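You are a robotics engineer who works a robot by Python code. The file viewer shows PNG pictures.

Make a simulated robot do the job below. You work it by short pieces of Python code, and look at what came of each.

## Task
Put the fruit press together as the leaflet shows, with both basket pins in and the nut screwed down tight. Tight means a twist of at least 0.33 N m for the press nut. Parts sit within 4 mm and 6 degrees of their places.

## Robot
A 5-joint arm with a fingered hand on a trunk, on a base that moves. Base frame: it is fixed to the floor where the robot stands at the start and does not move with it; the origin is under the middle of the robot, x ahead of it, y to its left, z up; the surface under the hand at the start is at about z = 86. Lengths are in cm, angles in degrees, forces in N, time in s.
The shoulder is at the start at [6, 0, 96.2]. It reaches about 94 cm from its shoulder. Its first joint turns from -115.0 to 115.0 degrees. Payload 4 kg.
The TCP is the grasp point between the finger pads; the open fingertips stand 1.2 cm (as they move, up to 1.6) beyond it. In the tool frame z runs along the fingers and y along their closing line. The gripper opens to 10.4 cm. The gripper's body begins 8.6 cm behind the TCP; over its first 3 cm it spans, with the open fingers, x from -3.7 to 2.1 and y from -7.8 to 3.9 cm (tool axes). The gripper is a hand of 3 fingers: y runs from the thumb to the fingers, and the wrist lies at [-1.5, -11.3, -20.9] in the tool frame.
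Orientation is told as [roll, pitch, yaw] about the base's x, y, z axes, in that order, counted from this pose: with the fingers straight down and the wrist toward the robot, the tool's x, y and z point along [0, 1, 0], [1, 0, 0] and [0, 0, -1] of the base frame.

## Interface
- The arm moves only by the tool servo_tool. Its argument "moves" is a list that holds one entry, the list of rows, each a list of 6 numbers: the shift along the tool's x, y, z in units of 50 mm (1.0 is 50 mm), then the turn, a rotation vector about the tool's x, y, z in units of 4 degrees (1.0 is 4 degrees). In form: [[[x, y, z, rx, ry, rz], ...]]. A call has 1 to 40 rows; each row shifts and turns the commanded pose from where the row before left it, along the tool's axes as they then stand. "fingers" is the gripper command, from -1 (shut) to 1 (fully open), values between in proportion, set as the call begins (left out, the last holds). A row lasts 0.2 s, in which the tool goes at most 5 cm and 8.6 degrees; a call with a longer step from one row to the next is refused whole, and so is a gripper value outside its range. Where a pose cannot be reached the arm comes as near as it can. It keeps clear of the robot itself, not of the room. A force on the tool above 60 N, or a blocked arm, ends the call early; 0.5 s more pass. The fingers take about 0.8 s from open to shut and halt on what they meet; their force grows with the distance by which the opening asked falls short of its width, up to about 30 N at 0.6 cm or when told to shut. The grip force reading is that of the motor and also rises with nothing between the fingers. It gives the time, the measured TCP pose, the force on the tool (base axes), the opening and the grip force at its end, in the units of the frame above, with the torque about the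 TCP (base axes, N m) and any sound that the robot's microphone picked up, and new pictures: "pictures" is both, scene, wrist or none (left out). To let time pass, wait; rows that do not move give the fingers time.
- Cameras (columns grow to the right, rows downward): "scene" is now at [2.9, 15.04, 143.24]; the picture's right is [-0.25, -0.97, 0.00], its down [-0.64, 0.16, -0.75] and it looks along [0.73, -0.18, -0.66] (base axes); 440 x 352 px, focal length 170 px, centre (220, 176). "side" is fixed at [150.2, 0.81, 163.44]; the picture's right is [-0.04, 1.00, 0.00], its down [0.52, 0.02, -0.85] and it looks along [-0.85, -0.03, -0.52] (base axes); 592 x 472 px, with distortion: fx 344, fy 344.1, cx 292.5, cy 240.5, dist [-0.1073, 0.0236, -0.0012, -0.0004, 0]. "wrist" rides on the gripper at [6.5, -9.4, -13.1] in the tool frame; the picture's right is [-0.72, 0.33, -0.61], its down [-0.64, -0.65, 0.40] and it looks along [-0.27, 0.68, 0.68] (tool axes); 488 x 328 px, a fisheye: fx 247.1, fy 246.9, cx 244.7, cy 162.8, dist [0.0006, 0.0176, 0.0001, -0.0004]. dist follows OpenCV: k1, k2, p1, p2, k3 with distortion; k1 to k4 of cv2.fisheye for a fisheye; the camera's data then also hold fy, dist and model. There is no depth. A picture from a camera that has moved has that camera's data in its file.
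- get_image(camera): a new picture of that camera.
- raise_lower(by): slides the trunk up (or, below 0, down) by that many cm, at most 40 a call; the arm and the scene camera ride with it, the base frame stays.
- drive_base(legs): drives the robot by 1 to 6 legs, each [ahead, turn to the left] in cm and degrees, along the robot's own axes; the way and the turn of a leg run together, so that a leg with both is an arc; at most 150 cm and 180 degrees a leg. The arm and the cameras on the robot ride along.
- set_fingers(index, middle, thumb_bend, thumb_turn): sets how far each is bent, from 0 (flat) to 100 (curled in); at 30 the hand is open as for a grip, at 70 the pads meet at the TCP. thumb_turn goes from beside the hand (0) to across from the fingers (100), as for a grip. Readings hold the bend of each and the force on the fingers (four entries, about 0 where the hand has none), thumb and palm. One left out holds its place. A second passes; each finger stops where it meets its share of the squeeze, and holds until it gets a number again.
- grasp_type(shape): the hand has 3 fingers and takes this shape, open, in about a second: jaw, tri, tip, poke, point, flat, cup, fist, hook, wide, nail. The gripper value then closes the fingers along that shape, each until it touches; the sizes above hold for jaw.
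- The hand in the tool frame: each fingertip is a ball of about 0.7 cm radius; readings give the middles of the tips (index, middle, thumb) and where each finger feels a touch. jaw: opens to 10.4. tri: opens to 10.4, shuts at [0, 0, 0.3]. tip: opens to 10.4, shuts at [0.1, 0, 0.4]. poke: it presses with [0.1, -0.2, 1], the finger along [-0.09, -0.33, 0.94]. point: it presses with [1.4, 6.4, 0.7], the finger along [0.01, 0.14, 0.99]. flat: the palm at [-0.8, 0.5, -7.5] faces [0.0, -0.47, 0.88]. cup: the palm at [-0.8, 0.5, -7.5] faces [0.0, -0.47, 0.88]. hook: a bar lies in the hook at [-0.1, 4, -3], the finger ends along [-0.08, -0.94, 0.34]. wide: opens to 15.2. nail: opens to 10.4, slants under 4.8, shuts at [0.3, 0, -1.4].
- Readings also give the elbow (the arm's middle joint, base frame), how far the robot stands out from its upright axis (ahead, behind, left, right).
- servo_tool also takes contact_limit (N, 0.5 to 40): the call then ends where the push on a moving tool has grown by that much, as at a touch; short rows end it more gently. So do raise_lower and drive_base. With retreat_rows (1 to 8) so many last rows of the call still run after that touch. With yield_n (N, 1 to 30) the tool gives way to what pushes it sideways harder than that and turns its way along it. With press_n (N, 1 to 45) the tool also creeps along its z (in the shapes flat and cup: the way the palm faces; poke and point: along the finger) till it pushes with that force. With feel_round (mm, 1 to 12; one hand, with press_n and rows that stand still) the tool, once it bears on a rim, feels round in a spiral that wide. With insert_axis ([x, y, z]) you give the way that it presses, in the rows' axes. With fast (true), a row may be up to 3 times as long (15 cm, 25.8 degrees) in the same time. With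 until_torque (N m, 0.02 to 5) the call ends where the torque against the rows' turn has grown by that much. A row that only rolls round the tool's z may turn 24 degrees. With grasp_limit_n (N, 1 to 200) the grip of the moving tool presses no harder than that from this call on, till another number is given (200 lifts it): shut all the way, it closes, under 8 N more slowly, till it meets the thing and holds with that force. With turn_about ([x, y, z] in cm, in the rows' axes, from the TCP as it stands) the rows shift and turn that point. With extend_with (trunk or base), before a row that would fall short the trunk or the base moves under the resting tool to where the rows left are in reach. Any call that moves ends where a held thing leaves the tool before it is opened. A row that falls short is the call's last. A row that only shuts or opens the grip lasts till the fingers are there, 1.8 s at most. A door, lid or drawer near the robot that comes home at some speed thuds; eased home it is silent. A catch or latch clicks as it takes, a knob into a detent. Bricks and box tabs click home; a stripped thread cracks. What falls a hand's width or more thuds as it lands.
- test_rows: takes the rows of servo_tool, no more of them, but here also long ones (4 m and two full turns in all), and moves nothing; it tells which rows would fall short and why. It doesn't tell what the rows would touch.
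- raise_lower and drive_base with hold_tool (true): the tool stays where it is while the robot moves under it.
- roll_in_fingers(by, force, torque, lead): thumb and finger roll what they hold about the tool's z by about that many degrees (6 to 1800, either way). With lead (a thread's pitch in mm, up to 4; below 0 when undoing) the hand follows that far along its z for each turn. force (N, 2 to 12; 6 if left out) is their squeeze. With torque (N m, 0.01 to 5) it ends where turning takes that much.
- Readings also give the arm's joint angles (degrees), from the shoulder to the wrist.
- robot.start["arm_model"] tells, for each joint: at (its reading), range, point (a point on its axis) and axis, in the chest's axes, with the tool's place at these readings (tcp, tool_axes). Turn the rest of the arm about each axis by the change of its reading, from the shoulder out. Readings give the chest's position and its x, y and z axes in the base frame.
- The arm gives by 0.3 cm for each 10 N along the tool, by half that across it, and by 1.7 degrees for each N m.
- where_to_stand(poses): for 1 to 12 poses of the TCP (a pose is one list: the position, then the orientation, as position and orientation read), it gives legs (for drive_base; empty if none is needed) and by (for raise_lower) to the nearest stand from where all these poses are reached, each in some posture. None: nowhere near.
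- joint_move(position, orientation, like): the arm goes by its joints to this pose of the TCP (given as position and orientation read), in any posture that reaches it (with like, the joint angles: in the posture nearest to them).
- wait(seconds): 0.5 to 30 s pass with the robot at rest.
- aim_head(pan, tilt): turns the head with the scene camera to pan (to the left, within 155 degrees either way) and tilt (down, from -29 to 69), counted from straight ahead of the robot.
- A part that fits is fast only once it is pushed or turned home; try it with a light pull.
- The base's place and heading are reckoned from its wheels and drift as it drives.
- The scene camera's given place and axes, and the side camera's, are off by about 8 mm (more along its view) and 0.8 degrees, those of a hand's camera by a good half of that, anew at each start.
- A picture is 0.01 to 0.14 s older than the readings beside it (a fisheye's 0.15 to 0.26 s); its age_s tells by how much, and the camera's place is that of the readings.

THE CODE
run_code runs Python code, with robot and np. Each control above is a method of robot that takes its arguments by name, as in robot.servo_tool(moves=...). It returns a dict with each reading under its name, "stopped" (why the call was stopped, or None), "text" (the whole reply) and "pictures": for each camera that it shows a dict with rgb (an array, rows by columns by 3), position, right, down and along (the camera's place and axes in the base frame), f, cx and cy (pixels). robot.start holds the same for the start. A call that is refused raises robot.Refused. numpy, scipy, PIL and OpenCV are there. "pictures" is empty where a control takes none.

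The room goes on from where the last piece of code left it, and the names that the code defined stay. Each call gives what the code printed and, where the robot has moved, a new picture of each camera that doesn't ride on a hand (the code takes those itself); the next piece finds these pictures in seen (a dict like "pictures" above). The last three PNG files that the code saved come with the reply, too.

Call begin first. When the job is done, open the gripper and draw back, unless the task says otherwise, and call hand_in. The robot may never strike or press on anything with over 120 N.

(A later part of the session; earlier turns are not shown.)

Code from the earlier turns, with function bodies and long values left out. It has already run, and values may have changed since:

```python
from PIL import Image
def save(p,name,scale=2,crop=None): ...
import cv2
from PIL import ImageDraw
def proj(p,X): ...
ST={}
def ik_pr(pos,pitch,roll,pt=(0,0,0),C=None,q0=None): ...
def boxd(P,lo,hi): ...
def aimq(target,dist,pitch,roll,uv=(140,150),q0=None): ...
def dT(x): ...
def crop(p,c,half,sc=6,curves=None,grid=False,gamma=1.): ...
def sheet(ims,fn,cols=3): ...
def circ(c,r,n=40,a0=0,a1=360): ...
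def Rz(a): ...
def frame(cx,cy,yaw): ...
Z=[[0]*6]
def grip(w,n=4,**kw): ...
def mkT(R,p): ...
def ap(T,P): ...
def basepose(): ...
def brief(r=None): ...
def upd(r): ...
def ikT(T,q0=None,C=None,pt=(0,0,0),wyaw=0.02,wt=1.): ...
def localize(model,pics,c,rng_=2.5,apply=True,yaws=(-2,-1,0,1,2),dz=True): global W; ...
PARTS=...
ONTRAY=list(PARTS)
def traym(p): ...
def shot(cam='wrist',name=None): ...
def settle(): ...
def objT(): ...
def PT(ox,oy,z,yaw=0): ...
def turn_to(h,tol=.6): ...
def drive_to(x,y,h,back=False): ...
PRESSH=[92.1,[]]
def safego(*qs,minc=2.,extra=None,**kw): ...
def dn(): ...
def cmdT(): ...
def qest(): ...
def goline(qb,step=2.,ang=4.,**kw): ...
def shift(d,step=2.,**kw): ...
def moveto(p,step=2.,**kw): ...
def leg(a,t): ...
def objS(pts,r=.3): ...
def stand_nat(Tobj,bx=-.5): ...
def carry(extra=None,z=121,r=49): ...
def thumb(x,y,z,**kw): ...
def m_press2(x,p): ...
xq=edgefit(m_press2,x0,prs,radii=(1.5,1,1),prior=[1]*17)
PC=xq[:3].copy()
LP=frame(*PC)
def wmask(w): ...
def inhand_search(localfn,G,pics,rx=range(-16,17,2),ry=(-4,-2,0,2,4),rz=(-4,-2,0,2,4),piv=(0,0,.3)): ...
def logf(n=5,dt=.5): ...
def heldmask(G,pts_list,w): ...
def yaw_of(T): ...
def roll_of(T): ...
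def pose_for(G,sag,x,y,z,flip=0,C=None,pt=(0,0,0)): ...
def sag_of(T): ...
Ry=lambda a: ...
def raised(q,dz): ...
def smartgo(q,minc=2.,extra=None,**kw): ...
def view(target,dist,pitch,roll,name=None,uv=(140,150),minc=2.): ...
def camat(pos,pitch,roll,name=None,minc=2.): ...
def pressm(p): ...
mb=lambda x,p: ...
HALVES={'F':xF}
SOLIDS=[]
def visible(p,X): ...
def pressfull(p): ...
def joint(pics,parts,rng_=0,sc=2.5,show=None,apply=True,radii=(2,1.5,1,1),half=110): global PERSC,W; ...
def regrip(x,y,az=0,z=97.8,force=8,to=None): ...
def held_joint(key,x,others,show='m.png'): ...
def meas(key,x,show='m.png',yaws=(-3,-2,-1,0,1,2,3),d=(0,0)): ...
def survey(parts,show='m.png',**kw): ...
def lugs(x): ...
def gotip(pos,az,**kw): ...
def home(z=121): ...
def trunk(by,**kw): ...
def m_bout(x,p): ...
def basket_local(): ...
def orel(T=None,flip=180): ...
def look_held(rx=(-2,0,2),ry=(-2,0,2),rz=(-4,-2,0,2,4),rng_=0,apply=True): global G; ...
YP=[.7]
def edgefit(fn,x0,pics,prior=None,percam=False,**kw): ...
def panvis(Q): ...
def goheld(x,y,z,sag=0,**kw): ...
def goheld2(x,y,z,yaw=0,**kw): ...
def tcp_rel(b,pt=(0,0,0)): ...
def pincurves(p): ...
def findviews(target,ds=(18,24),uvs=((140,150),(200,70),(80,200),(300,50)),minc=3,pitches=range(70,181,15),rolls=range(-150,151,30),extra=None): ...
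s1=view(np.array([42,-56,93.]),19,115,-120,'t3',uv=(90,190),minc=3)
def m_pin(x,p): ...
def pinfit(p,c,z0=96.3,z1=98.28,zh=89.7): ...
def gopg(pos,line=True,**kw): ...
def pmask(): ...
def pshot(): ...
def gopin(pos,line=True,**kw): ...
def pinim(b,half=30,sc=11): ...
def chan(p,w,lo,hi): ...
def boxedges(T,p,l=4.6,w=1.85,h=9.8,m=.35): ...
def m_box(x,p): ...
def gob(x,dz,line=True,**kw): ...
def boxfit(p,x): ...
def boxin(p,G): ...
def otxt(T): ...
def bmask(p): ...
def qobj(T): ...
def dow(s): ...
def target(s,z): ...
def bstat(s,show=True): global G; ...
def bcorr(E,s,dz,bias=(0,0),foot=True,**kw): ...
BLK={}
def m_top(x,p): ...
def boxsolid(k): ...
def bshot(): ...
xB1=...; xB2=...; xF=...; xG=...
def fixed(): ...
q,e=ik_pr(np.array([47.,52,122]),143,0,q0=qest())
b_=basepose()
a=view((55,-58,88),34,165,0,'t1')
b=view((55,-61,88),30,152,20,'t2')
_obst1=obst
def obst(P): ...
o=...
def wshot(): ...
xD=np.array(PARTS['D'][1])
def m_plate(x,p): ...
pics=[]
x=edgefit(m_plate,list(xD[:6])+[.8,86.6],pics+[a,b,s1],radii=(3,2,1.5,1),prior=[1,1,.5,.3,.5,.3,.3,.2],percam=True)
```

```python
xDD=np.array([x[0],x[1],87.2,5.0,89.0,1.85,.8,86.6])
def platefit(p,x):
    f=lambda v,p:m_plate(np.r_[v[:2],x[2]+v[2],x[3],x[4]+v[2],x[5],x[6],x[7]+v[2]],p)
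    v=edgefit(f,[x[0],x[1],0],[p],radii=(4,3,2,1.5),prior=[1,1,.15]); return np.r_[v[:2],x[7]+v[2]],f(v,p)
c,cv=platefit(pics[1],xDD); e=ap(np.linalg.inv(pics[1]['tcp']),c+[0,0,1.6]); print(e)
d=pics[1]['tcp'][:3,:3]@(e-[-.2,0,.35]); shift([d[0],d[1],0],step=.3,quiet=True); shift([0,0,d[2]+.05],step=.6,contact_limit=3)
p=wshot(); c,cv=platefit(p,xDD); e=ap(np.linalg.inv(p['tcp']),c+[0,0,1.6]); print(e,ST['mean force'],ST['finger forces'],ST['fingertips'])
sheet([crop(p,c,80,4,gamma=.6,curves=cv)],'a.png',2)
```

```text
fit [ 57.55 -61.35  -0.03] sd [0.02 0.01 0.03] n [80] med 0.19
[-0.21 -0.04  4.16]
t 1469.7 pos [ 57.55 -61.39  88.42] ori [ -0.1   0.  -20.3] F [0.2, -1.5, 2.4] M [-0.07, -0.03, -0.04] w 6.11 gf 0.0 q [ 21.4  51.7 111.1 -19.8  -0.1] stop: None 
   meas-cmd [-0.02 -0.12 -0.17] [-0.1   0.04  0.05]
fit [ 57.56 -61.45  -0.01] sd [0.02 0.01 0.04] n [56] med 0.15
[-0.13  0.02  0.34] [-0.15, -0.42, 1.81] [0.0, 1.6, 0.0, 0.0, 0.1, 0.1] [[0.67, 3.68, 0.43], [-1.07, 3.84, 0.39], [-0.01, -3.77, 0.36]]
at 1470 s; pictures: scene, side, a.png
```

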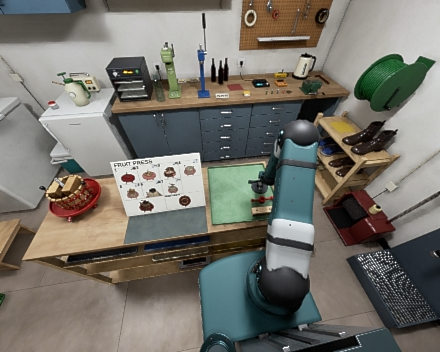

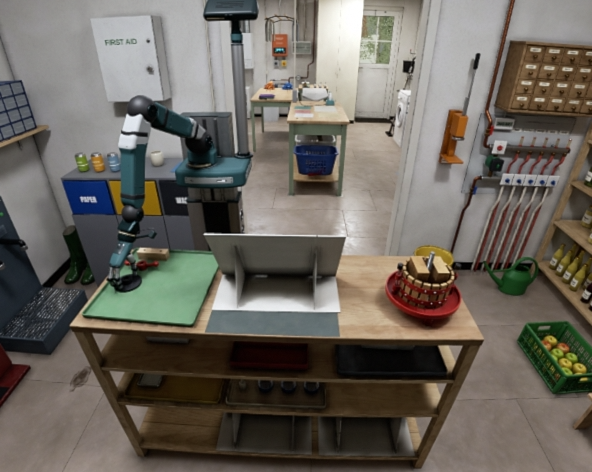

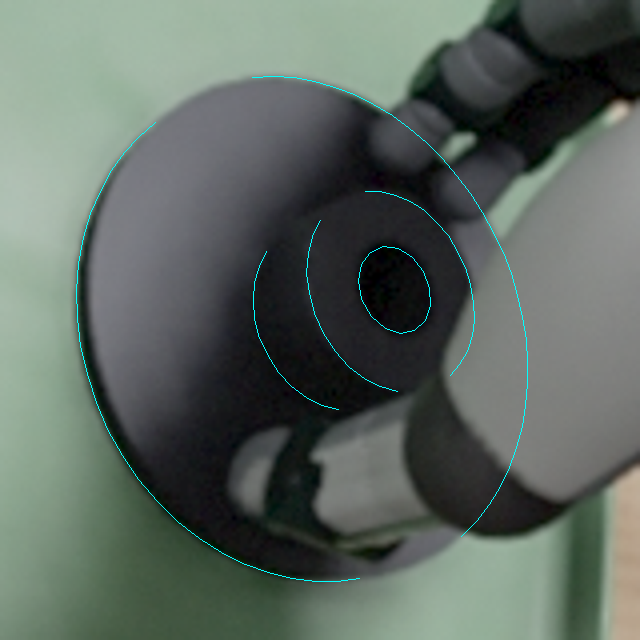

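```python
shift([0,0,.15],quiet=True)
r=upd(robot.servo_tool(moves=[Z*8],fingers=-1,grasp_limit_n=16)); logf(2)
p=wshot(); c,cv=platefit(p,xDD); G=np.linalg.inv(p['tcp'])@mkT(np.eye(3),c); print(G[:3,3])
assert min(ST['finger forces'][:2])>1.5
shift([0,0,1.2],step=.3); logf(2)
def platecurves(T,p):
    q=dict(position=ap(np.linalg.inv(T),p['position'])); return [ap(T,a) for a in m_plate([0,0,.6,5.,2.4,1.85,.8,0],q)]
def platein(p,G):
    f=lambda v,p:platecurves(p['tcp']@G@dT(v),p)
    v=edgefit(f,np.zeros(6),[p],radii=(3,2,1.5,1),prior=(.3,.3,.15,2,2,1e-3)); return G@dT(v)
p2=wshot(); G=platein(p2,G); print(otxt(p2['tcp']@G),G[:3,3])
sheet([crop(p,c,80,4,gamma=.6,curves=cv),crop(p2,c+[0,0,1.2],80,4,gamma=.6,curves=platecurves(p2['tcp']@G,p2))],'a.png',2)
```

```text
1474.5 2.99 11.3 [6.6, 4.5] 10.1 [[0.74, 2.11, 0.4], [-1.12, 2.07, 0.43], [0.01, -2.39, 0.38]] [59.0, 59.0, 58.0, 100.0] [1.5, -0.6, -0.4] [0.01, -0.02, -0.05]
1475.0 2.99 11.4 [6.6, 4.6] 10.1 [[0.74, 2.11, 0.4], [-1.12, 2.07, 0.43], [0.01, -2.39, 0.38]] [59.0, 59.0, 58.0, 100.0] [1.7, 0.1, -0.7] [0.02, -0.01, 0.0]
fit [ 57.51 -61.43  -0.04] sd [0.01 0.01 0.03] n [48] med 0.12
[-0.14 -0.03  2.04]
t 1476.8 pos [ 57.55 -61.38  89.81] ori [  0.    0.  -20.4] F [-0.6, -0.2, -6.9] M [-0.01, 0.02, 0.01] w 2.89 gf 16.0 q [ 21.4  49.6 112.  -18.5  -0.1] stop: None 
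   meas-cmd [-0.02 -0.11 -0.13] [-0.    0.   -0.05]
1477.3 2.89 16.1 [8.8, 5.3] 14.3 [[0.65, 2.1, 0.46], [-1.11, 1.97, 0.37], [0.11, -2.35, 0.41]] [60.0, 60.0, 58.0, 100.0] [-0.1, -0.3, -5.9] [0.0, -0.01, 0.01]
1477.8 2.9 16.3 [8.7, 5.4] 14.2 [[0.65, 2.1, 0.46], [-1.09, 2.16, 0.39], [0.11, -2.35, 0.41]] [60.0, 60.0, 58.0, 100.0] [-0.4, -0.2, -5.8] [-0.02, -0.03, 0.0]
fit [-0.04 -0.07 -0.09 -1.    0.47  0.  ] sd [0.02 0.02 0.04 0.53 0.45 0.  ] n [45] med 0.17
(array([ 57.55, -61.55,  87.7 ]), 'tilt', array([0.5, 1. ]), 'yaw', np.float64(0.0)) [-0.22 -0.04  2.13]
at 1478 s; pictures: scene, side, a.png
```

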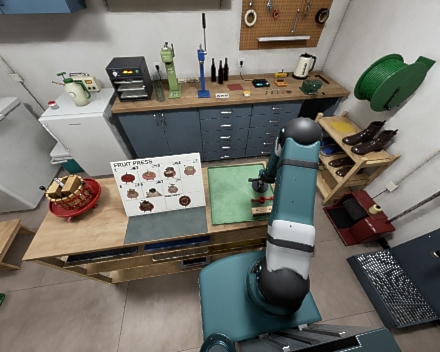

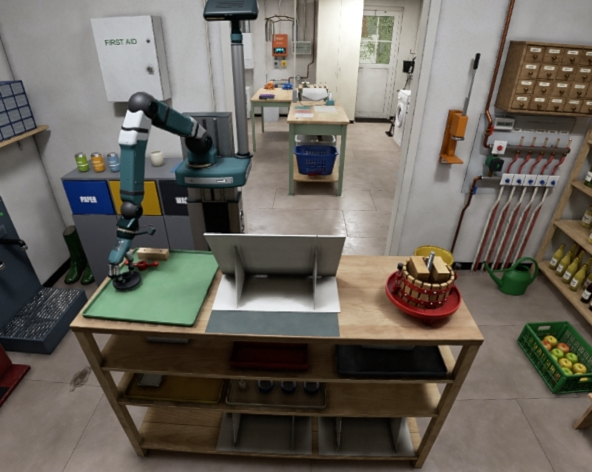

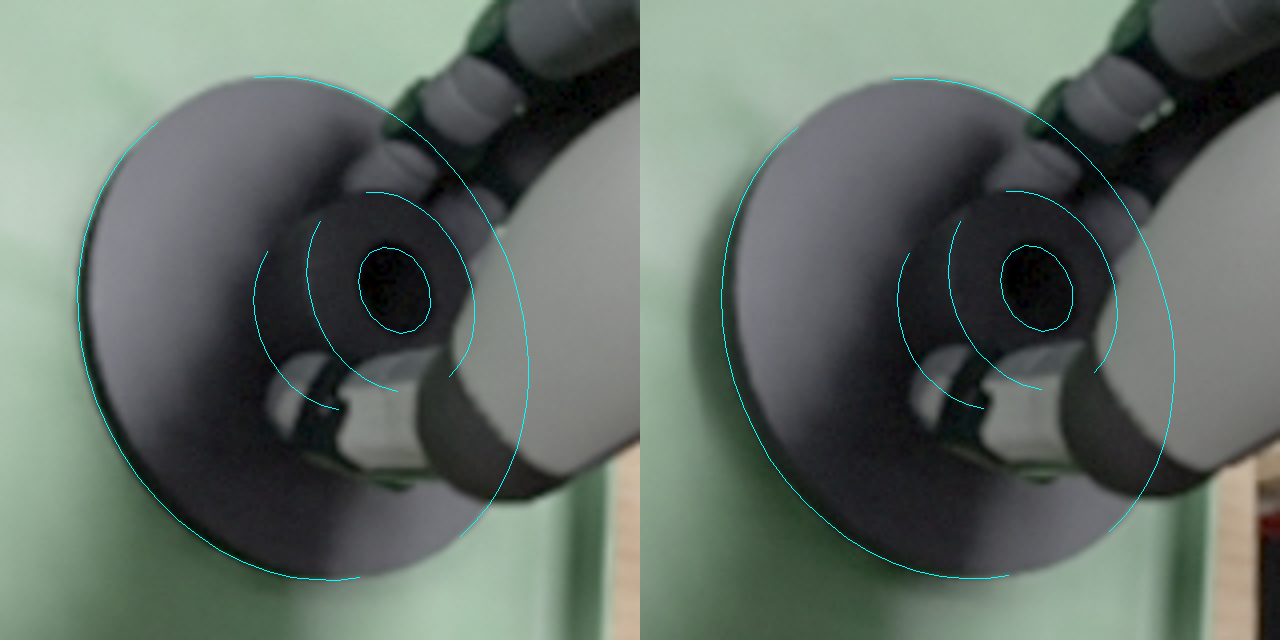

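```python
r=upd(robot.servo_tool(moves=[Z*5],fingers=-1,grasp_limit_n=21)); logf(4,2.5)
p2=wshot(); G=platein(p2,G); print(otxt(p2['tcp']@G),G[:3,3])
sheet([crop(p2,c+[0,0,1.2],80,4,gamma=.6,curves=platecurves(p2['tcp']@G,p2))],'a.png',2)
```

```text
1481.8 2.67 21.0 [12.7, 7.5] 19.4 [[0.62, 1.98, 0.38], [-1.07, 1.97, 0.38], [-0.01, -2.2, 0.29]] [60.0, 60.0, 58.0, 100.0] [-0.6, 0.1, -5.2] [-0.02, 0.0, -0.01]
1484.3 2.67 20.7 [12.7, 7.6] 19.5 [[0.62, 1.98, 0.38], [-1.07, 1.97, 0.38], [-0.01, -2.2, 0.29]] [60.0, 60.0, 58.0, 100.0] [0.2, 0.6, -5.5] [0.03, 0.01, 0.0]
1486.8 2.67 21.4 [12.9, 7.4] 19.5 [[0.62, 1.98, 0.38], [-1.07, 1.97, 0.38], [-0.01, -2.2, 0.29]] [60.0, 60.0, 58.0, 100.0] [-0.9, 0.4, -5.8] [0.02, 0.01, 0.03]
1489.3 2.67 20.4 [12.5, 8.0] 19.8 [[0.62, 1.98, 0.38], [-1.07, 1.97, 0.38], [-0.01, -2.2, 0.29]] [60.0, 60.0, 58.0, 100.0] [-0.5, -0.3, -6.0] [0.04, 0.0, 0.01]
fit [-0.04 -0.06 -0.04  0.18 -0.13  0.  ] sd [0.02 0.02 0.04 0.52 0.42 0.  ] n [48] med 0.09
(array([ 57.51, -61.62,  87.65]), 'tilt', array([0.3, 0.8]), 'yaw', np.float64(0.0)) [-0.29 -0.06  2.17]
at 1490 s; pictures: scene, side, a.png
```

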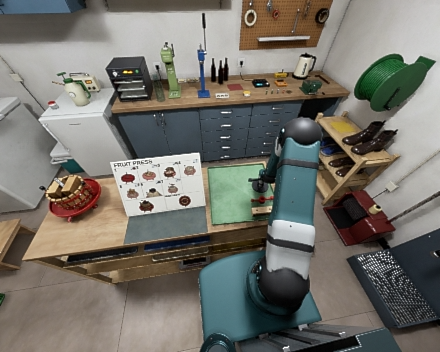

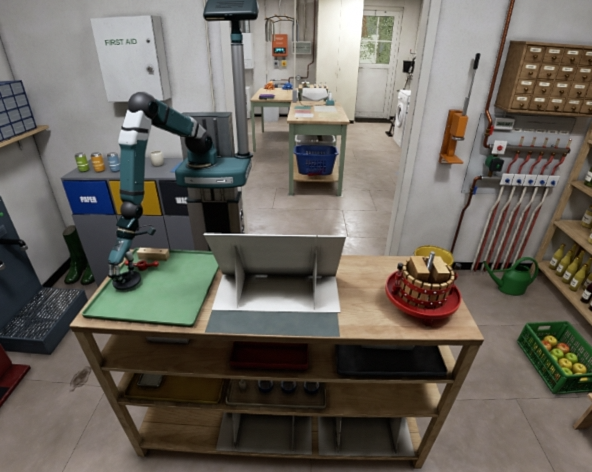

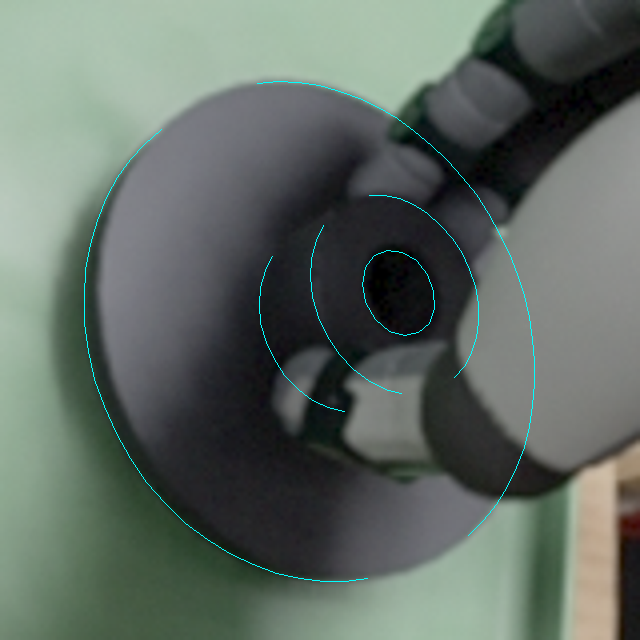

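```python
ONTRAY.remove('D')
PLP=np.vstack([circ((0,0,0),5,13),circ((0,0,0),2.5,7)])
shift([0,0,5],step=.7,quiet=True); shift([-3,2,20],step=1.5,quiet=True)
carry(extra=objS(PLP),z=120); logf(1)
p=wshot(); G=platein(p,G); print(otxt(p['tcp']@G),G[:3,3])
drive_to(0.3,34,90); upd(robot.aim_head(pan=-90,tilt=52)); logf(1)
p=wshot(); G=platein(p,G); print(otxt(p['tcp']@G),G[:3,3])
def pmk(p): p['mask']=heldmask(G,[np.vstack([circ((0,0,0),5,30),circ((0,0,.6),5,30)])],ST['grip_width']); return p
q,e=ikT(PT(-6,-6,117)@np.linalg.inv(G),[90,10,110,20,0]); print(q,e)
qa=qest(); qa[0]=q[0]
safego(qa,q,extra=objS(PLP),quiet=True); a=pmk(wshot())
safego(qobj(PT(1,-9,114)),extra=objS(PLP),quiet=True); b=pmk(wshot())
YP[0]=.7
o=joint([a,b],fixed(),rng_=3,show='m.png'); print(ST['finger forces'])
```

```text
1498.3 2.58 21.5 [12.0, 8.6] 18.8 [[0.63, 1.92, 0.41], [-1.2, 2.01, 0.36], [-0.01, -2.2, 0.29]] [61.0, 60.0, 58.0, 100.0] [-0.1, -0.5, -6.0] [0.03, 0.02, -0.02]
fit [-0.03 -0.11 -0.04  1.43  0.5   0.  ] sd [0.02 0.02 0.04 0.54 0.5  0.  ] n [43] med 0.13
(array([ 49.41, -42.02, 117.61]), 'tilt', array([ 0.8, -0.3]), 'yaw', np.float64(21.4)) [-0.41 -0.05  2.21]
base [-0.55 33.11 90.35] t 1507.2
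1509.6 2.53 20.7 [10.0, 9.7] 18.2 [[0.59, 1.82, 0.41], [-1.2, 2.01, 0.36], [-0.09, -2.24, 0.34]] [62.0, 60.0, 58.0, 100.0] [-0.2, 0.0, -5.6] [-0.01, 0.02, 0.0]
fit [-0.04 -0.07 -0.03 -0.08 -0.03  0.  ] sd [0.02 0.03 0.05 0.6  0.51 0.  ] n [40] med 0.1
(array([ -1.64,  82.5 , 117.79]), 'tilt', array([0.3, 1. ]), 'yaw', np.float64(110.8)) [-0.48 -0.07  2.24]
[ 95.27  17.35 104.14  20.56  -0.43] [ 0.    0.01 14.57]
fit [-0.24 -0.86  0.26  0.06] sd [0.04 0.04 0.08 0.04] n [314, 435] med 0.25
base now [-0.35 34.25 89.99]
percam [[-0.01, -0.0, 0.07, 0.11, 0.0, 0.05], [-0.02, 0.03, -0.03, 0.02, -0.03, 0.08]] med 0.23
world [ 0.01  0.01 -0.02  0.04] base [-0.36 34.22 90.  ]
  rel [ 0.01 -0.02] -0.01
  rel [0.07 0.12] -179.96
  rel [ 0.09 -3.27] -1.51
  rel [0.1 3.1] -1.68
[10.0, 10.5, 0.0, 0.0, 18.6, 0.1]
at 1519 s; pictures: scene, side, m.png
```

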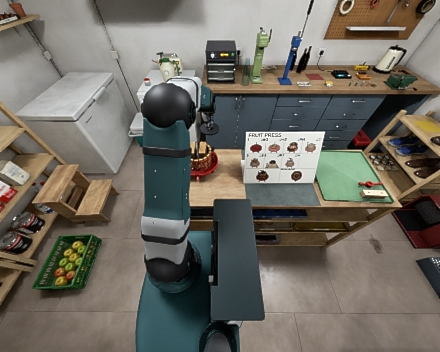

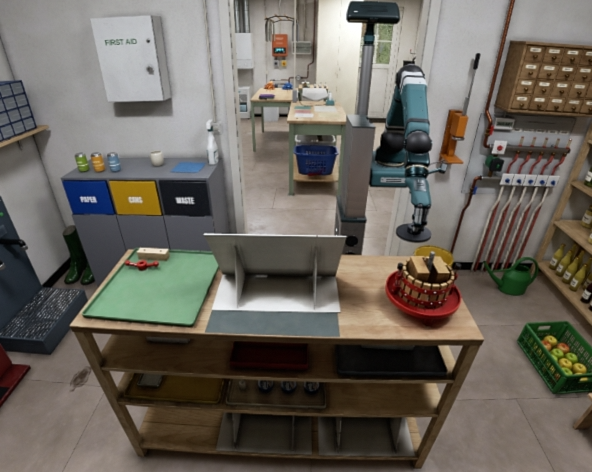

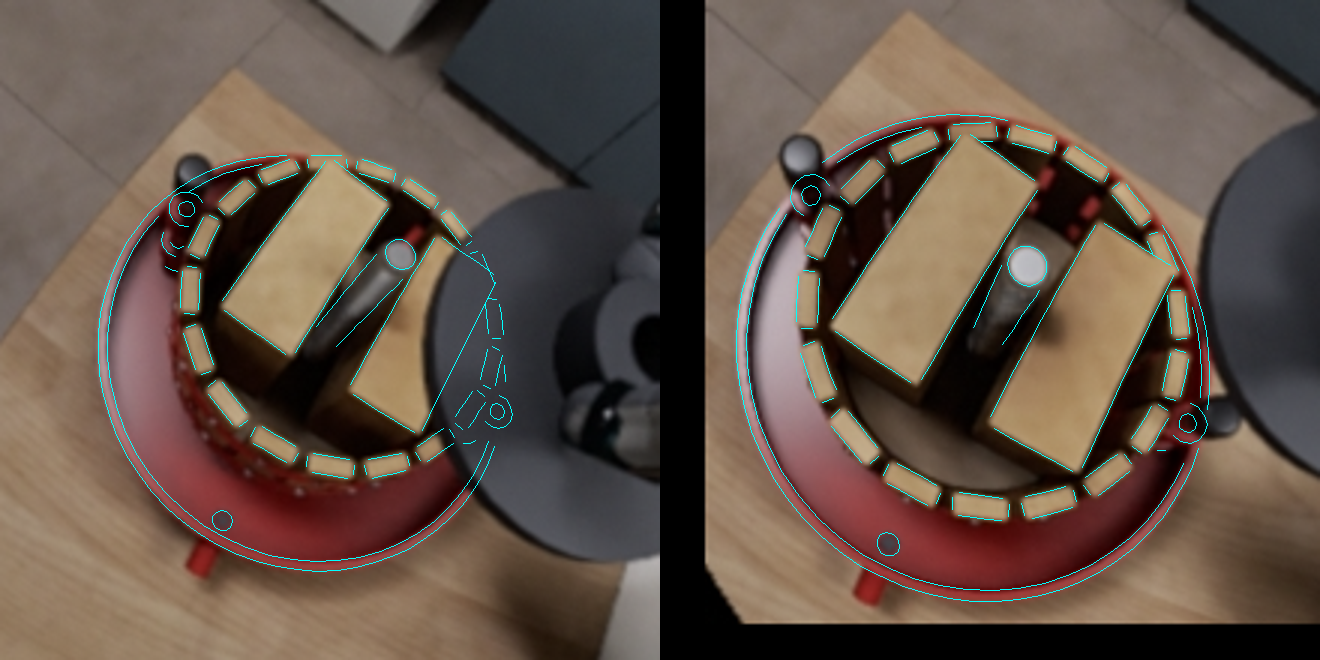

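```python
print(xq); SP=frame(*xq[:3])((xq[15],xq[16],xq[10])); print(SP,LP((0,0,0)))
import io,contextlib
def dstat(show=True):
    global G
    p=wshot(); G=platein(p,G); pmk(p)
    with contextlib.redirect_stdout(io.StringIO()): joint([p],fixed())
    T=p['tcp']@G
    print('plate - tip',(T[:3,3]-SP).round(2),'tilt',np.degrees(T[:2,2]).round(1),'G',G[:3,3].round(2),'F',ST['mean force'],ST['finger forces'])
    if show:
        cs=pressfull(p)+sum([f(y,p) for f,y,_ in fixed()],[]); cc=[]
        for c in cs:
            ok=visible(p,c); cc+=[c[i:i+2] for i in range(len(c)-1) if ok[i] and ok[i+1]]
        sheet([crop(p,LP((0,2,101)),110,3,gamma=.8),crop(p,LP((0,2,101)),110,3,gamma=.8,curves=cc+platecurves(T,p))],'a.png',2)
    return p,T
b['mask']=wmask(ST['grip_width']); G=platein(b,G)
def qlevel(pos):
    T=objT(); yaw=np.degrees(np.arctan2(T[1,0],T[0,0])); return qobj(mkT(Rz(yaw),pos))
YP[0]=.15
goline(qlevel(SP+[0,0,3]),quiet=True); goline(qlevel(SP+[0,0,.7]),step=.6,contact_limit=3); p,T=dstat()
```

```text
[ 62.9   41.42   1.22  92.16  12.1   11.6   92.     9.34   0.87   0.41 106.8    0.75   0.64   0.     0.     0.     0.  ]
[ 62.9   41.42 106.8 ] [62.9  41.42  0.  ]
fit [ 0.01  0.04 -0.03  1.55 -1.12  0.  ] sd [0.02 0.02 0.05 0.56 0.64 0.  ] n [41] med 0.12
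t 1521.6 pos [ 63.13  42.13 109.87] ori [-2.1 -0.4  3.3] F [-1.5, 0.3, -5.5] M [0.03, 0.02, -0.03] w 2.53 gf 21.2 q [89.7 33.3 96.2 12.9 -3.5] stop: None 
   meas-cmd [0.2  0.18 0.12] [0.03 0.05 0.09]
fit [ 0.03  0.04  0.02 -0.06 -1.75  0.  ] sd [0.02 0.02 0.04 0.54 0.64 0.  ] n [40] med 0.18
plate - tip [0.17 0.26 0.74] tilt [-1.9 -0.5] G [-0.4  -0.07  2.25] F [-0.01, -0.07, -5.71] [10.6, 9.9, 0.0, 0.0, 18.3, 0.0]
at 1522 s; pictures: scene, side, a.png
```

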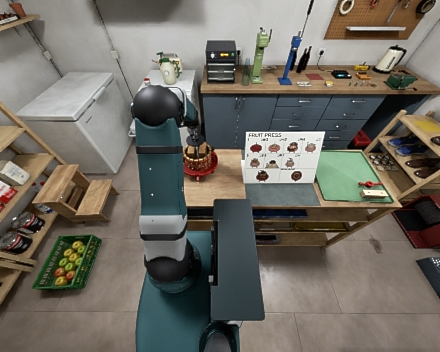

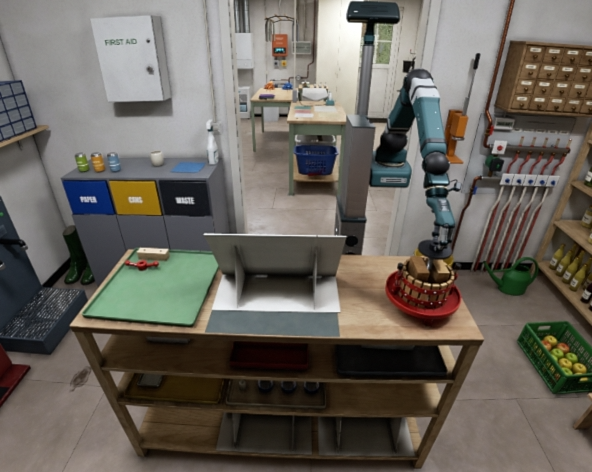

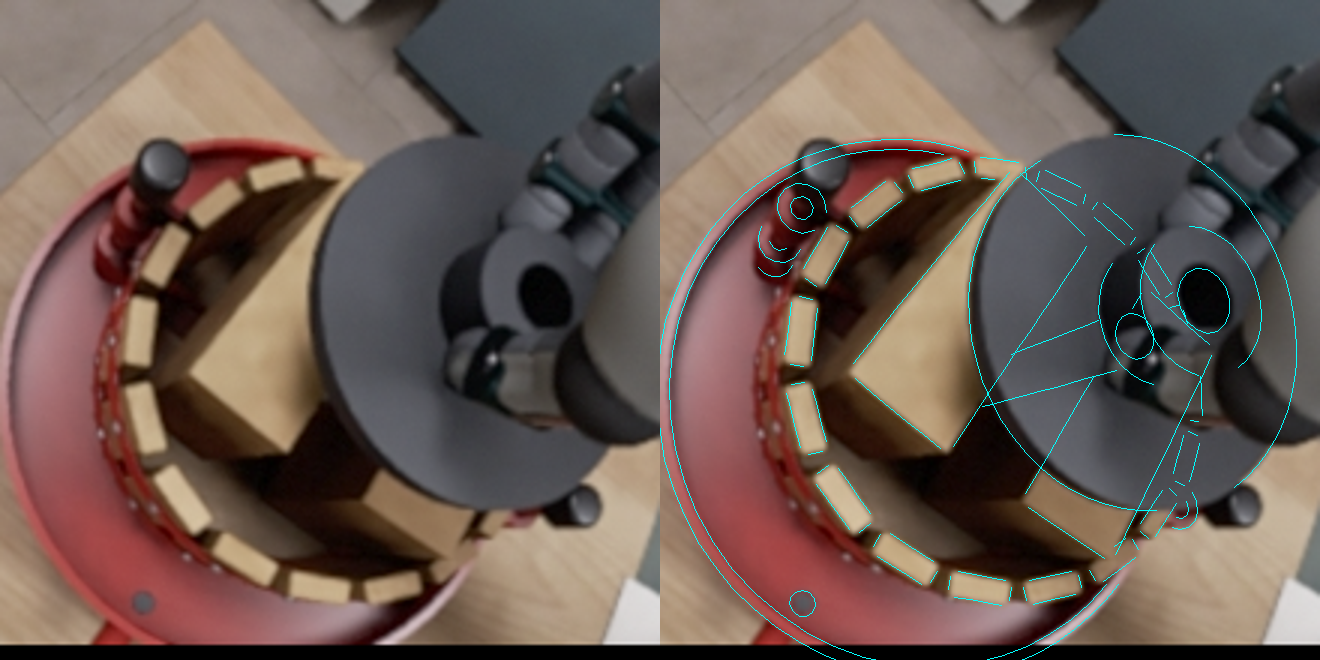

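```python
pt=G[:3,3].copy()
off=ap(cmdT(),pt)-T[:3,3]   # commanded minus true
q,e=ik_pr(SP+[0,0,.45]+off,143,-1.2,pt=pt,q0=qest()); goline(q,step=.2,ang=1,contact_limit=3); p,T=dstat()
```

```text
t 1523.4 pos [ 63.03  41.83 109.72] ori [-0.9 -0.1  1. ] F [0.0, -0.4, -5.7] M [0.05, -0.02, -0.02] w 2.53 gf 20.8 q [90.2 33.5 96.1 13.5 -1.4] stop: None 
   meas-cmd [0.21 0.04 0.26] [-0.17 -0.15  0.06]
fit [-0.   -0.05 -0.03 -0.32  0.35 -0.  ] sd [0.02 0.02 0.04 0.5  0.51 0.  ] n [40] med 0.13
plate - tip [ 0.07 -0.17  0.53] tilt [-1.1 -1.3] G [-0.44 -0.05  2.28] F [0.03, 0.05, -5.49] [10.0, 9.8, 0.0, 0.0, 18.2, 0.0]
at 1524 s; pictures: scene, side, a.png
```

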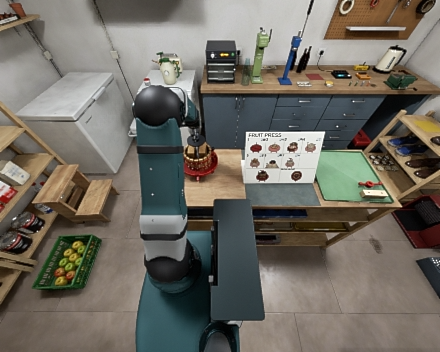

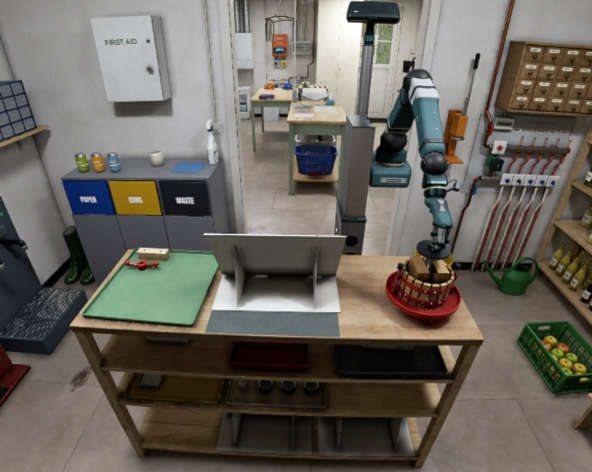

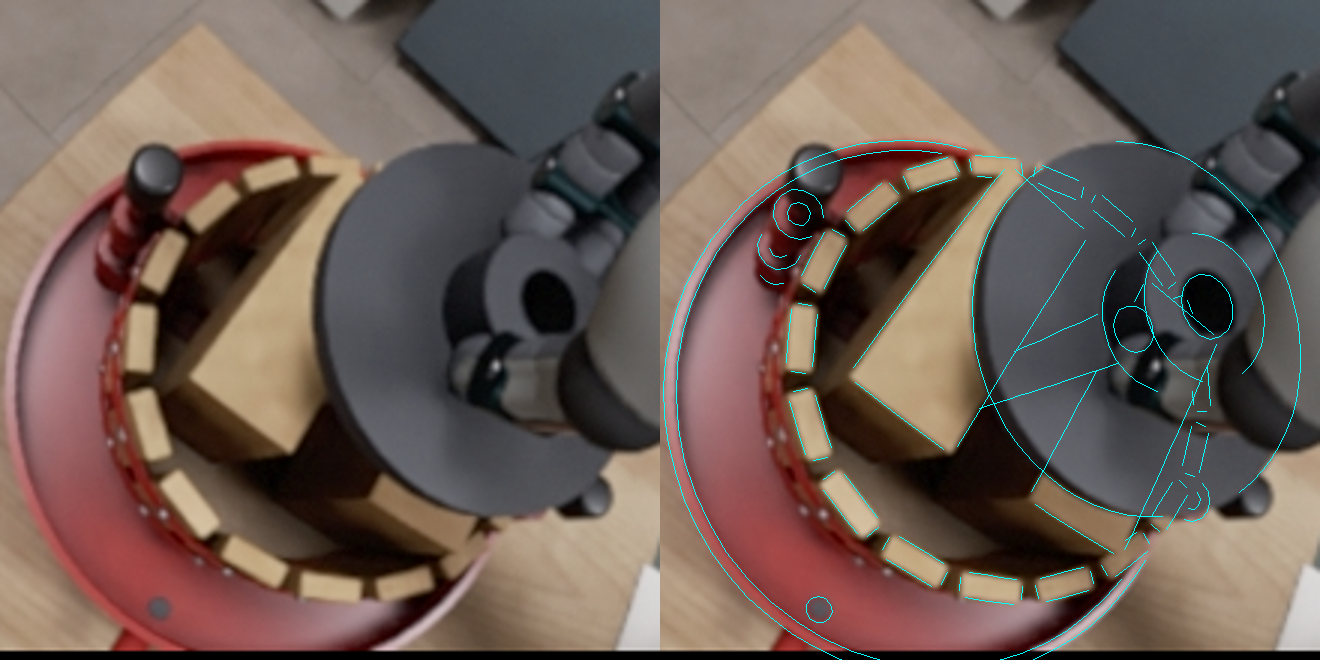

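```python
shift([-.05,.12,0],quiet=True); shift([0,0,-1.8],step=.1,contact_limit=3); st=ST['stopped']; p,T=dstat()
```

```text
t 1528.7 pos [ 62.9   41.9  107.94] ori [-0.9 -0.1  1.1] F [1.7, -0.2, -6.6] M [0.06, 0.01, 0.02] w 2.53 gf 21.1 q [90.1 35.1 96.7 11.2 -1.3] stop: None 
   meas-cmd [0.12 0.04 0.28] [-0.17 -0.15  0.06]
fit [-0.01 -0.02  0.01  0.23 -0.07 -0.  ] sd [0.02 0.02 0.04 0.51 0.53 0.  ] n [43] med 0.19
plate - tip [ 0.02 -0.07 -1.25] tilt [-1.1 -1.6] G [-0.47 -0.05  2.27] F [1.24, 0.26, -5.32] [10.3, 10.0, 0.1, 0.1, 17.7, 0.0]
at 1529 s; pictures: scene, side, a.png
```

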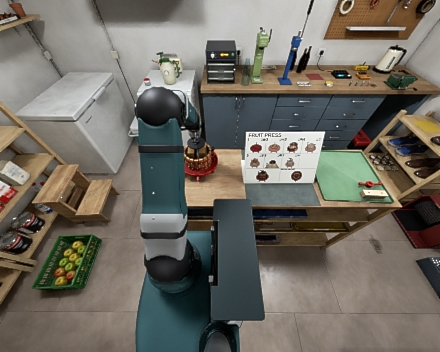

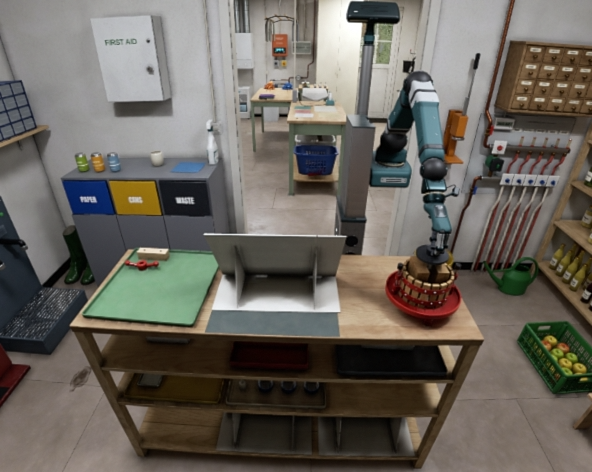

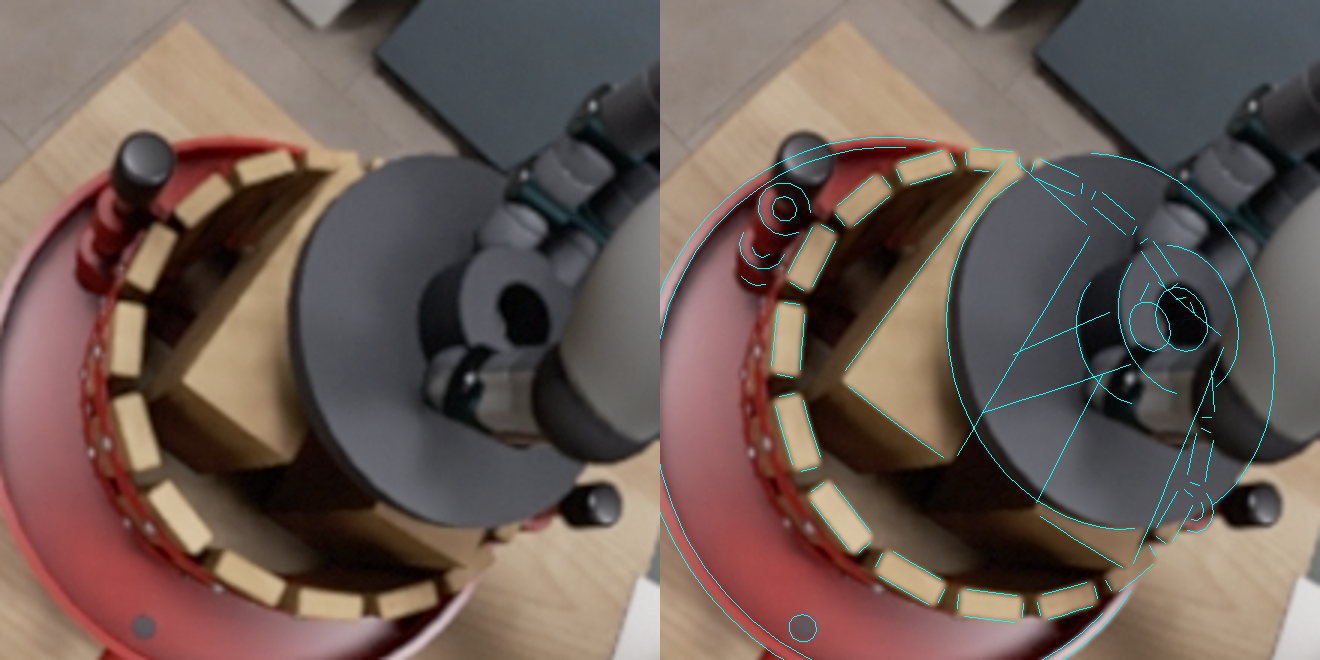

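```python
shift([.1,0.02,0],quiet=True); shift([0,0,-2.7],step=.2,contact_limit=4); st=ST['stopped']; p,T=dstat(False)
if not st:
    shift([0,0,-(T[2,3]-102.2)-.35],step=.08,contact_limit=7); p,T=dstat()
```

```text
t 1533.0 pos [ 62.86  41.79 105.06] ori [-0.9 -0.1  1.1] F [1.8, 3.4, -3.9] M [0.01, 0.0, 0.06] w 2.51 gf 21.3 q [90.1 37.8 97.2  7.9 -1.3] stop: None 
   meas-cmd [-0.09 -0.09  0.1 ] [-0.17 -0.15  0.04]
fit [ 0.01 -0.02  0.04 -1.1   1.52  0.  ] sd [0.02 0.02 0.04 0.51 0.5  0.  ] n [41] med 0.14
plate - tip [-0.   -0.1  -3.94] tilt [ 0. -0.] G [-0.48 -0.04  2.23] F [2.09, 2.54, -4.35] [9.7, 10.8, 0.0, 0.0, 18.1, 0.1]
t 1536.5 pos [ 63.16  41.97 104.65] ori [-0.9 -0.4  1.1] F [0.4, 1.5, -2.4] M [0.01, -0.07, -0.01] w 2.54 gf 21.2 q [90.1 38.5 97.2  6.9 -1.4] stop: stopped in row 13: the force on the tool changed by as much as was asked; the commanded pose now lies on the row's line, as far along as the tool got 
fit [-0.01 -0.05 -0.06 -0.41 -0.19 -0.  ] sd [0.02 0.02 0.04 0.53 0.5  0.  ] n [41] med 0.13
plate - tip [ 0.13 -0.15 -4.48] tilt [-0.7  0.3] G [-0.53 -0.03  2.29] F [0.07, 0.77, -3.23] [8.9, 10.8, 0.1, 0.1, 19.1, 0.0]
at 1537 s; pictures: scene, side, a.png
```

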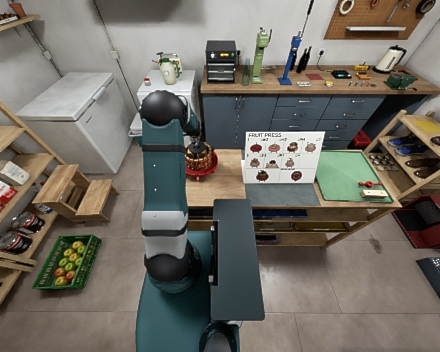

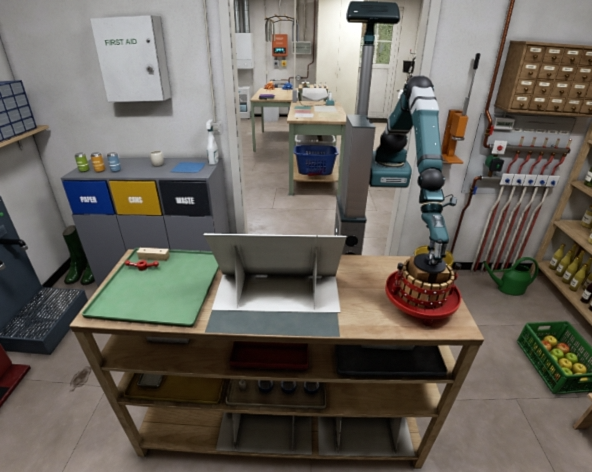

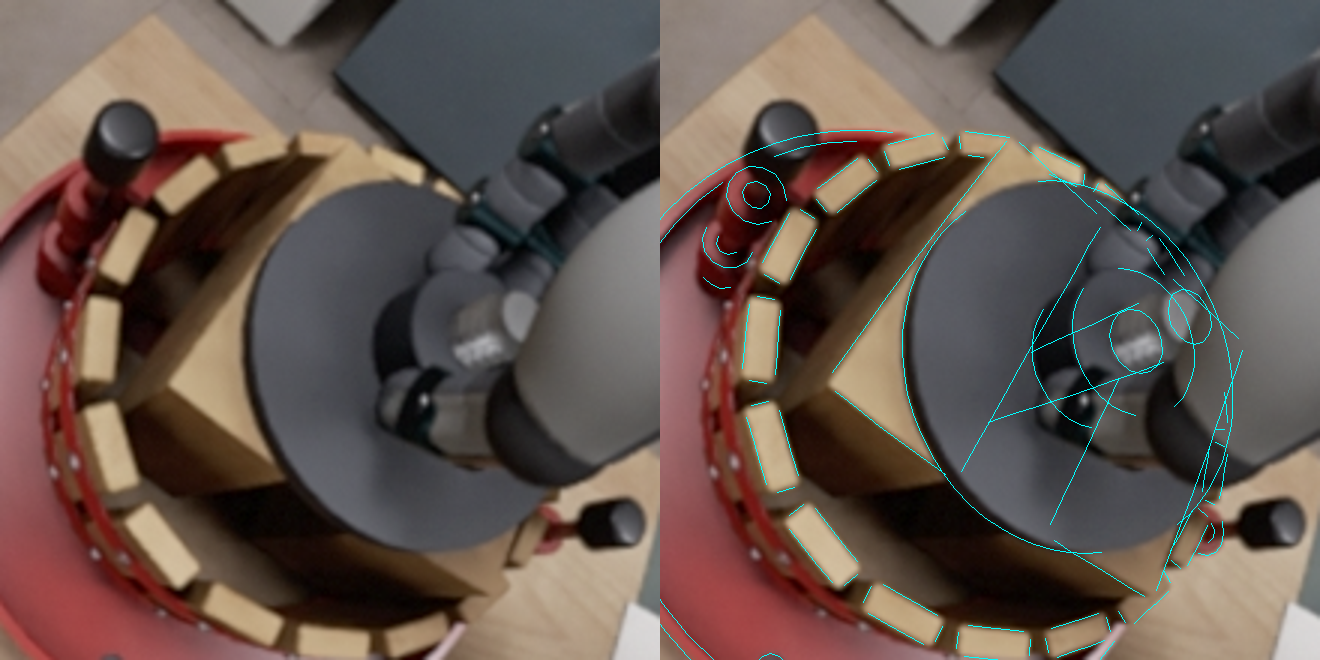

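```python
shift([0,0,-.1],step=.05,contact_limit=8,quiet=True); settle(); print(ST['mean force'])
grip(6,6,grasp_limit_n=14); print(ST['finger forces'],ST['contact_force']); shift([0,0,6],step=.8,contact_limit=3); shift([0,0,6],quiet=True); grip(10,4)
PRESSH[1].append((5.1,102.9)); PRESSH[1].append((1.9,104.7))
SOLIDS.append(lambda Q:(np.linalg.norm(Q[...,:2]-PC[:2],axis=-1)<np.where(Q[...,2]<102.75,4.95,1.8))&(Q[...,2]>102.2)&(Q[...,2]<104.55))
a=view((62.9,41.4,98),29,168,0,'c1'); c=camat(LP((-14,4,120)),140,0,'c3')
o=findviews(np.array([62.9,41.4,104.5]),ds=(12,16),uvs=((140,150),(200,70),(80,200),(70,100)),pitches=range(70,150,15),rolls=range(-120,121,30))
for t in o[:14]: print(t)
```

```text
[2.17, 0.78, 0.3]
[0.1, 0.0, 0.0, 0.0, 0.0, 0.1] [0.0, -1.0, 0.6]
t 1544.8 pos [ 63.12  41.97 110.59] ori [-0.8  0.   1.2] F [-0.3, 0.2, -0.3] M [0.0, 0.0, -0.01] w 6.04 gf 0.1 q [90.1 32.9 95.3 14.9 -1.3] stop: None 
   meas-cmd [-0.07  0.02  0.04] [-0.01  0.4   0.02]
Traceback (most recent call last):
  File "code175", line 5, in <module>
    a=view((62.9,41.4,98),29,168,0,'c1'); c=camat(LP((-14,4,120)),140,0,'c3')
                                            ~~~~~^^^^^^^^^^^^^^^^^^^^^^^^^^^^
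  File "code73", line 16, in camat
    smartgo(q,minc=minc,quiet=True); settle(); p=shot('wrist',name); p['mask']=wmask(ST['grip_width']); return p
    ~~~~~~~^^^^^^^^^^^^^^^^^^^^^^^^
  File "code73", line 10, in smartgo
    raise AssertionError(('clearance',c))
AssertionError: ('clearance', {'spindle': 1.8, 'stack1': 3.7, 'stack2': 3.1, 'stack3': 1.8})
at 1554 s; pictures: scene, side
```

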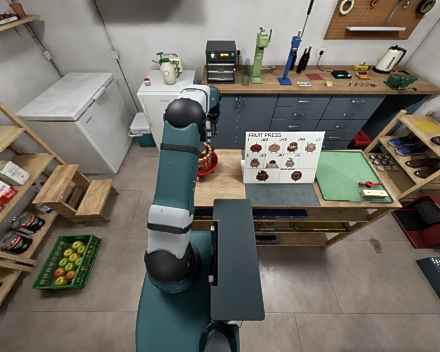

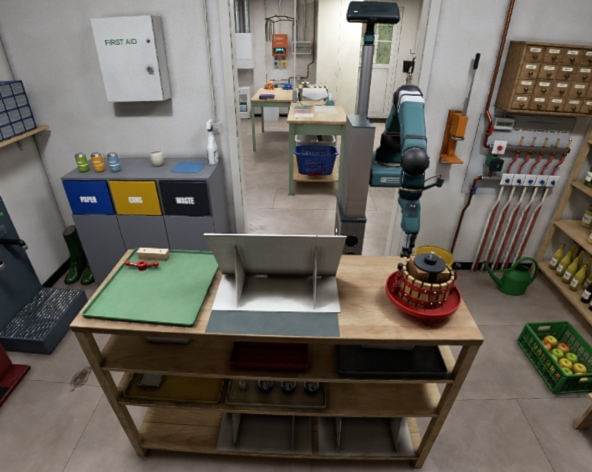

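```python
o=findviews(np.array([62.9,41.4,105]),ds=(11,15),uvs=((140,150),(200,70),(80,200),(70,100)),pitches=range(70,150,15),rolls=range(-120,121,30))
for t in o[:24]: print(t)
xPl=np.array([PC[0],PC[1],102.8,5.,104.6,1.85,.8,102.2])
YP[0]=.3
r_=joint([a],fixed()+[(m_plate,xPl,(0,1))],show='m.png')
```

```text
(np.float64(-22.0), 167, 15, 70, -120, (80, 200), 4.1, array([  78.,   62.,  109., -101., -120.]))
(np.float64(-22.0), -165, 15, 70, -60, (200, 70), 4.3, array([  95.,   57.,  113., -101.,  -60.]))
(np.float64(-19.0), -179, 15, 70, -120, (140, 150), 3.6, array([  82.,   61.,  112., -102., -120.]))
(np.float64(-15.0), 179, 15, 70, -90, (140, 150), 4.8, array([  85.,   55.,  116., -101.,  -90.]))
(np.float64(-13.0), -163, 15, 70, -90, (200, 70), 4.6, array([  90.,   54.,  116., -100.,  -90.]))
(np.float64(-13.0), 178, 15, 70, -60, (140, 150), 9, array([  90.,   53.,  117., -101.,  -60.]))
(np.float64(-10.0), 166, 15, 70, -90, (80, 200), 9, array([ 81.,  53., 117., -99., -90.]))
(np.float64(-9.0), 168, 15, 85, -120, (80, 200), 4.4, array([  78.,   53.,  114.,  -83., -120.]))
(np.float64(-8.0), -166, 15, 85, -60, (200, 70), 4.4, array([ 95.,  48., 116., -80., -60.]))
(np.float64(-5.0), -164, 15, 70, -120, (200, 70), 4.8, array([  86.,   55.,  115., -100., -120.]))
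(np.float64(-4.0), -179, 11, 85, -120, (140, 150), 3.0, array([  82.,   53.,  108.,  -77., -120.]))
(np.float64(-4.0), -178, 15, 85, -120, (140, 150), 3.6, array([  82.,   51.,  116.,  -82., -120.]))
(np.float64(-2.0), 172, 11, 70, -120, (70, 100), 3.0, array([  80.,   55.,  109.,  -94., -120.]))
(np.float64(-2.0), 173, 15, 70, -120, (70, 100), 9, array([  79.,   53.,  117., -100., -120.]))
(np.float64(-1.0), 167, 11, 70, -60, (80, 200), 3.1, array([ 88.,  50., 112., -92., -60.]))
(np.float64(-1.0), 168, 15, 70, -60, (80, 200), 9, array([ 87.,  48., 120., -97., -60.]))
(np.float64(-1.0), -170, 11, 70, -30, (70, 100), 3.1, array([ 97.,  53., 111., -93., -30.]))
(np.float64(-1.0), -171, 15, 70, -30, (70, 100), 9, array([ 98.,  51., 118., -99., -30.]))
(np.float64(-0.0), 179, 11, 85, -90, (140, 150), 3.3, array([ 85.,  48., 110., -74., -90.]))
(np.float64(-0.0), 180, 15, 85, -90, (140, 150), 9, array([ 85.,  45., 118., -79., -90.]))
(np.float64(2.0), -162, 11, 85, -90, (200, 70), 3.5, array([ 89.,  48., 109., -73., -90.]))
(np.float64(2.0), -163, 15, 85, -90, (200, 70), 4.7, array([ 90.,  45., 117., -77., -90.]))
(np.float64(2.0), 178, 11, 85, -60, (140, 150), 3.5, array([ 90.,  47., 111., -73., -60.]))
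(np.float64(2.0), 178, 15, 85, -60, (140, 150), 9, array([ 90.,  44., 119., -78., -60.]))
percam [[0.01, 0.0, -0.01, -0.07, -0.0, 0.02]] med 0.25
world [ 0.03  0.1   0.11 -0.01] base [-0.29 34.34 89.94]
  rel [ 0.01 -0.02] -0.01
  rel [0.07 0.12] -179.96
  rel [ 0.09 -3.27] -1.51
  rel [0.1 3.1] -1.68
  rel [ 0.01 -0.13] 101.58
at 1554 s; pictures: m.png
```

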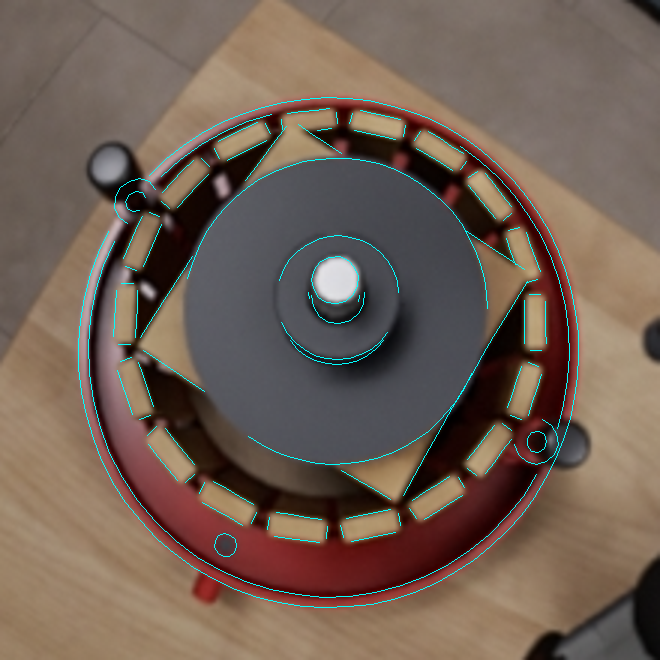

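```python
def sideview(d=14,pitch=85,roll=-60,tz=105,uv=(140,150),minc=3):
    q,e=aimq(np.array([PC[0],PC[1],tz]),d,pitch,roll,uv,q0=[90,44,119]); assert e<.1
    q1,e=aimq(np.array([PC[0]-3,PC[1],tz+12]),d,pitch+15,roll,uv,q0=q)
    safego(q1,q,minc=minc,quiet=True); return wshot(),q1
sv,qup=sideview(); brief()
def upright(p,c,half=5,px=60,gamma=.8,curves=None):
    """virtual pinhole view toward c with z up; half in cm at c"""
    c=np.array(c,float); d=c-p['position']; d/=np.linalg.norm(d); r_=np.cross(d,[0,0,1.]); r_/=np.linalg.norm(r_); u=np.cross(r_,d)
    hx,hy=(half,half) if np.isscalar(half) else half
    X,Y=np.meshgrid(np.arange(-hx*px,hx*px)/px,np.arange(-hy*px,hy*px)/px)
    U=proj(p,c+X.reshape(-1,1)*r_-Y.reshape(-1,1)*u).reshape(*X.shape,2).astype(np.float32)
    im=cv2.remap(np.asarray(p['rgb']).astype(np.uint8),U[...,0],U[...,1],cv2.INTER_CUBIC); im=Image.fromarray((255*(im/255.)**gamma).astype(np.uint8)); dr=ImageDraw.Draw(im)
    D=np.linalg.norm(c-p['position'])
    def pj(P): V=np.array(P,float).reshape(-1,3)-p['position']; s=D/(V@d); return np.c_[((V@r_)*s+hx)*px,(-(V@u)*s+hy)*px]
    for z in np.arange(np.ceil(c[2]-hy),c[2]+hy,1): y=pj([c[0],c[1],z])[0,1]; dr.line([(0,y),(10,y)],fill=(255,255,0)); dr.text((12,y-5),str(int(z)),fill=(255,255,0))
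    for cv in curves or []: dr.line([tuple(a) for a in pj(cv)],fill=(0,255,255))
    return im
upright(sv,(*PC[:2],104),(7,4.5),90).save('a.png'); save(sv,'b.png',2)
```

```text
t 1559.7 pos [ 64.94  38.41 112.04] ori [-74.6 -26.5  50.7] F [-0.4, -0.7, -0.3] M [0.03, 0.06, 0.0] w 9.69 gf 0.0 q [ 89.8  44.3 117.1 -75.9 -59.9] stop: None
at 1560 s; pictures: scene, side, a.png, b.png
```

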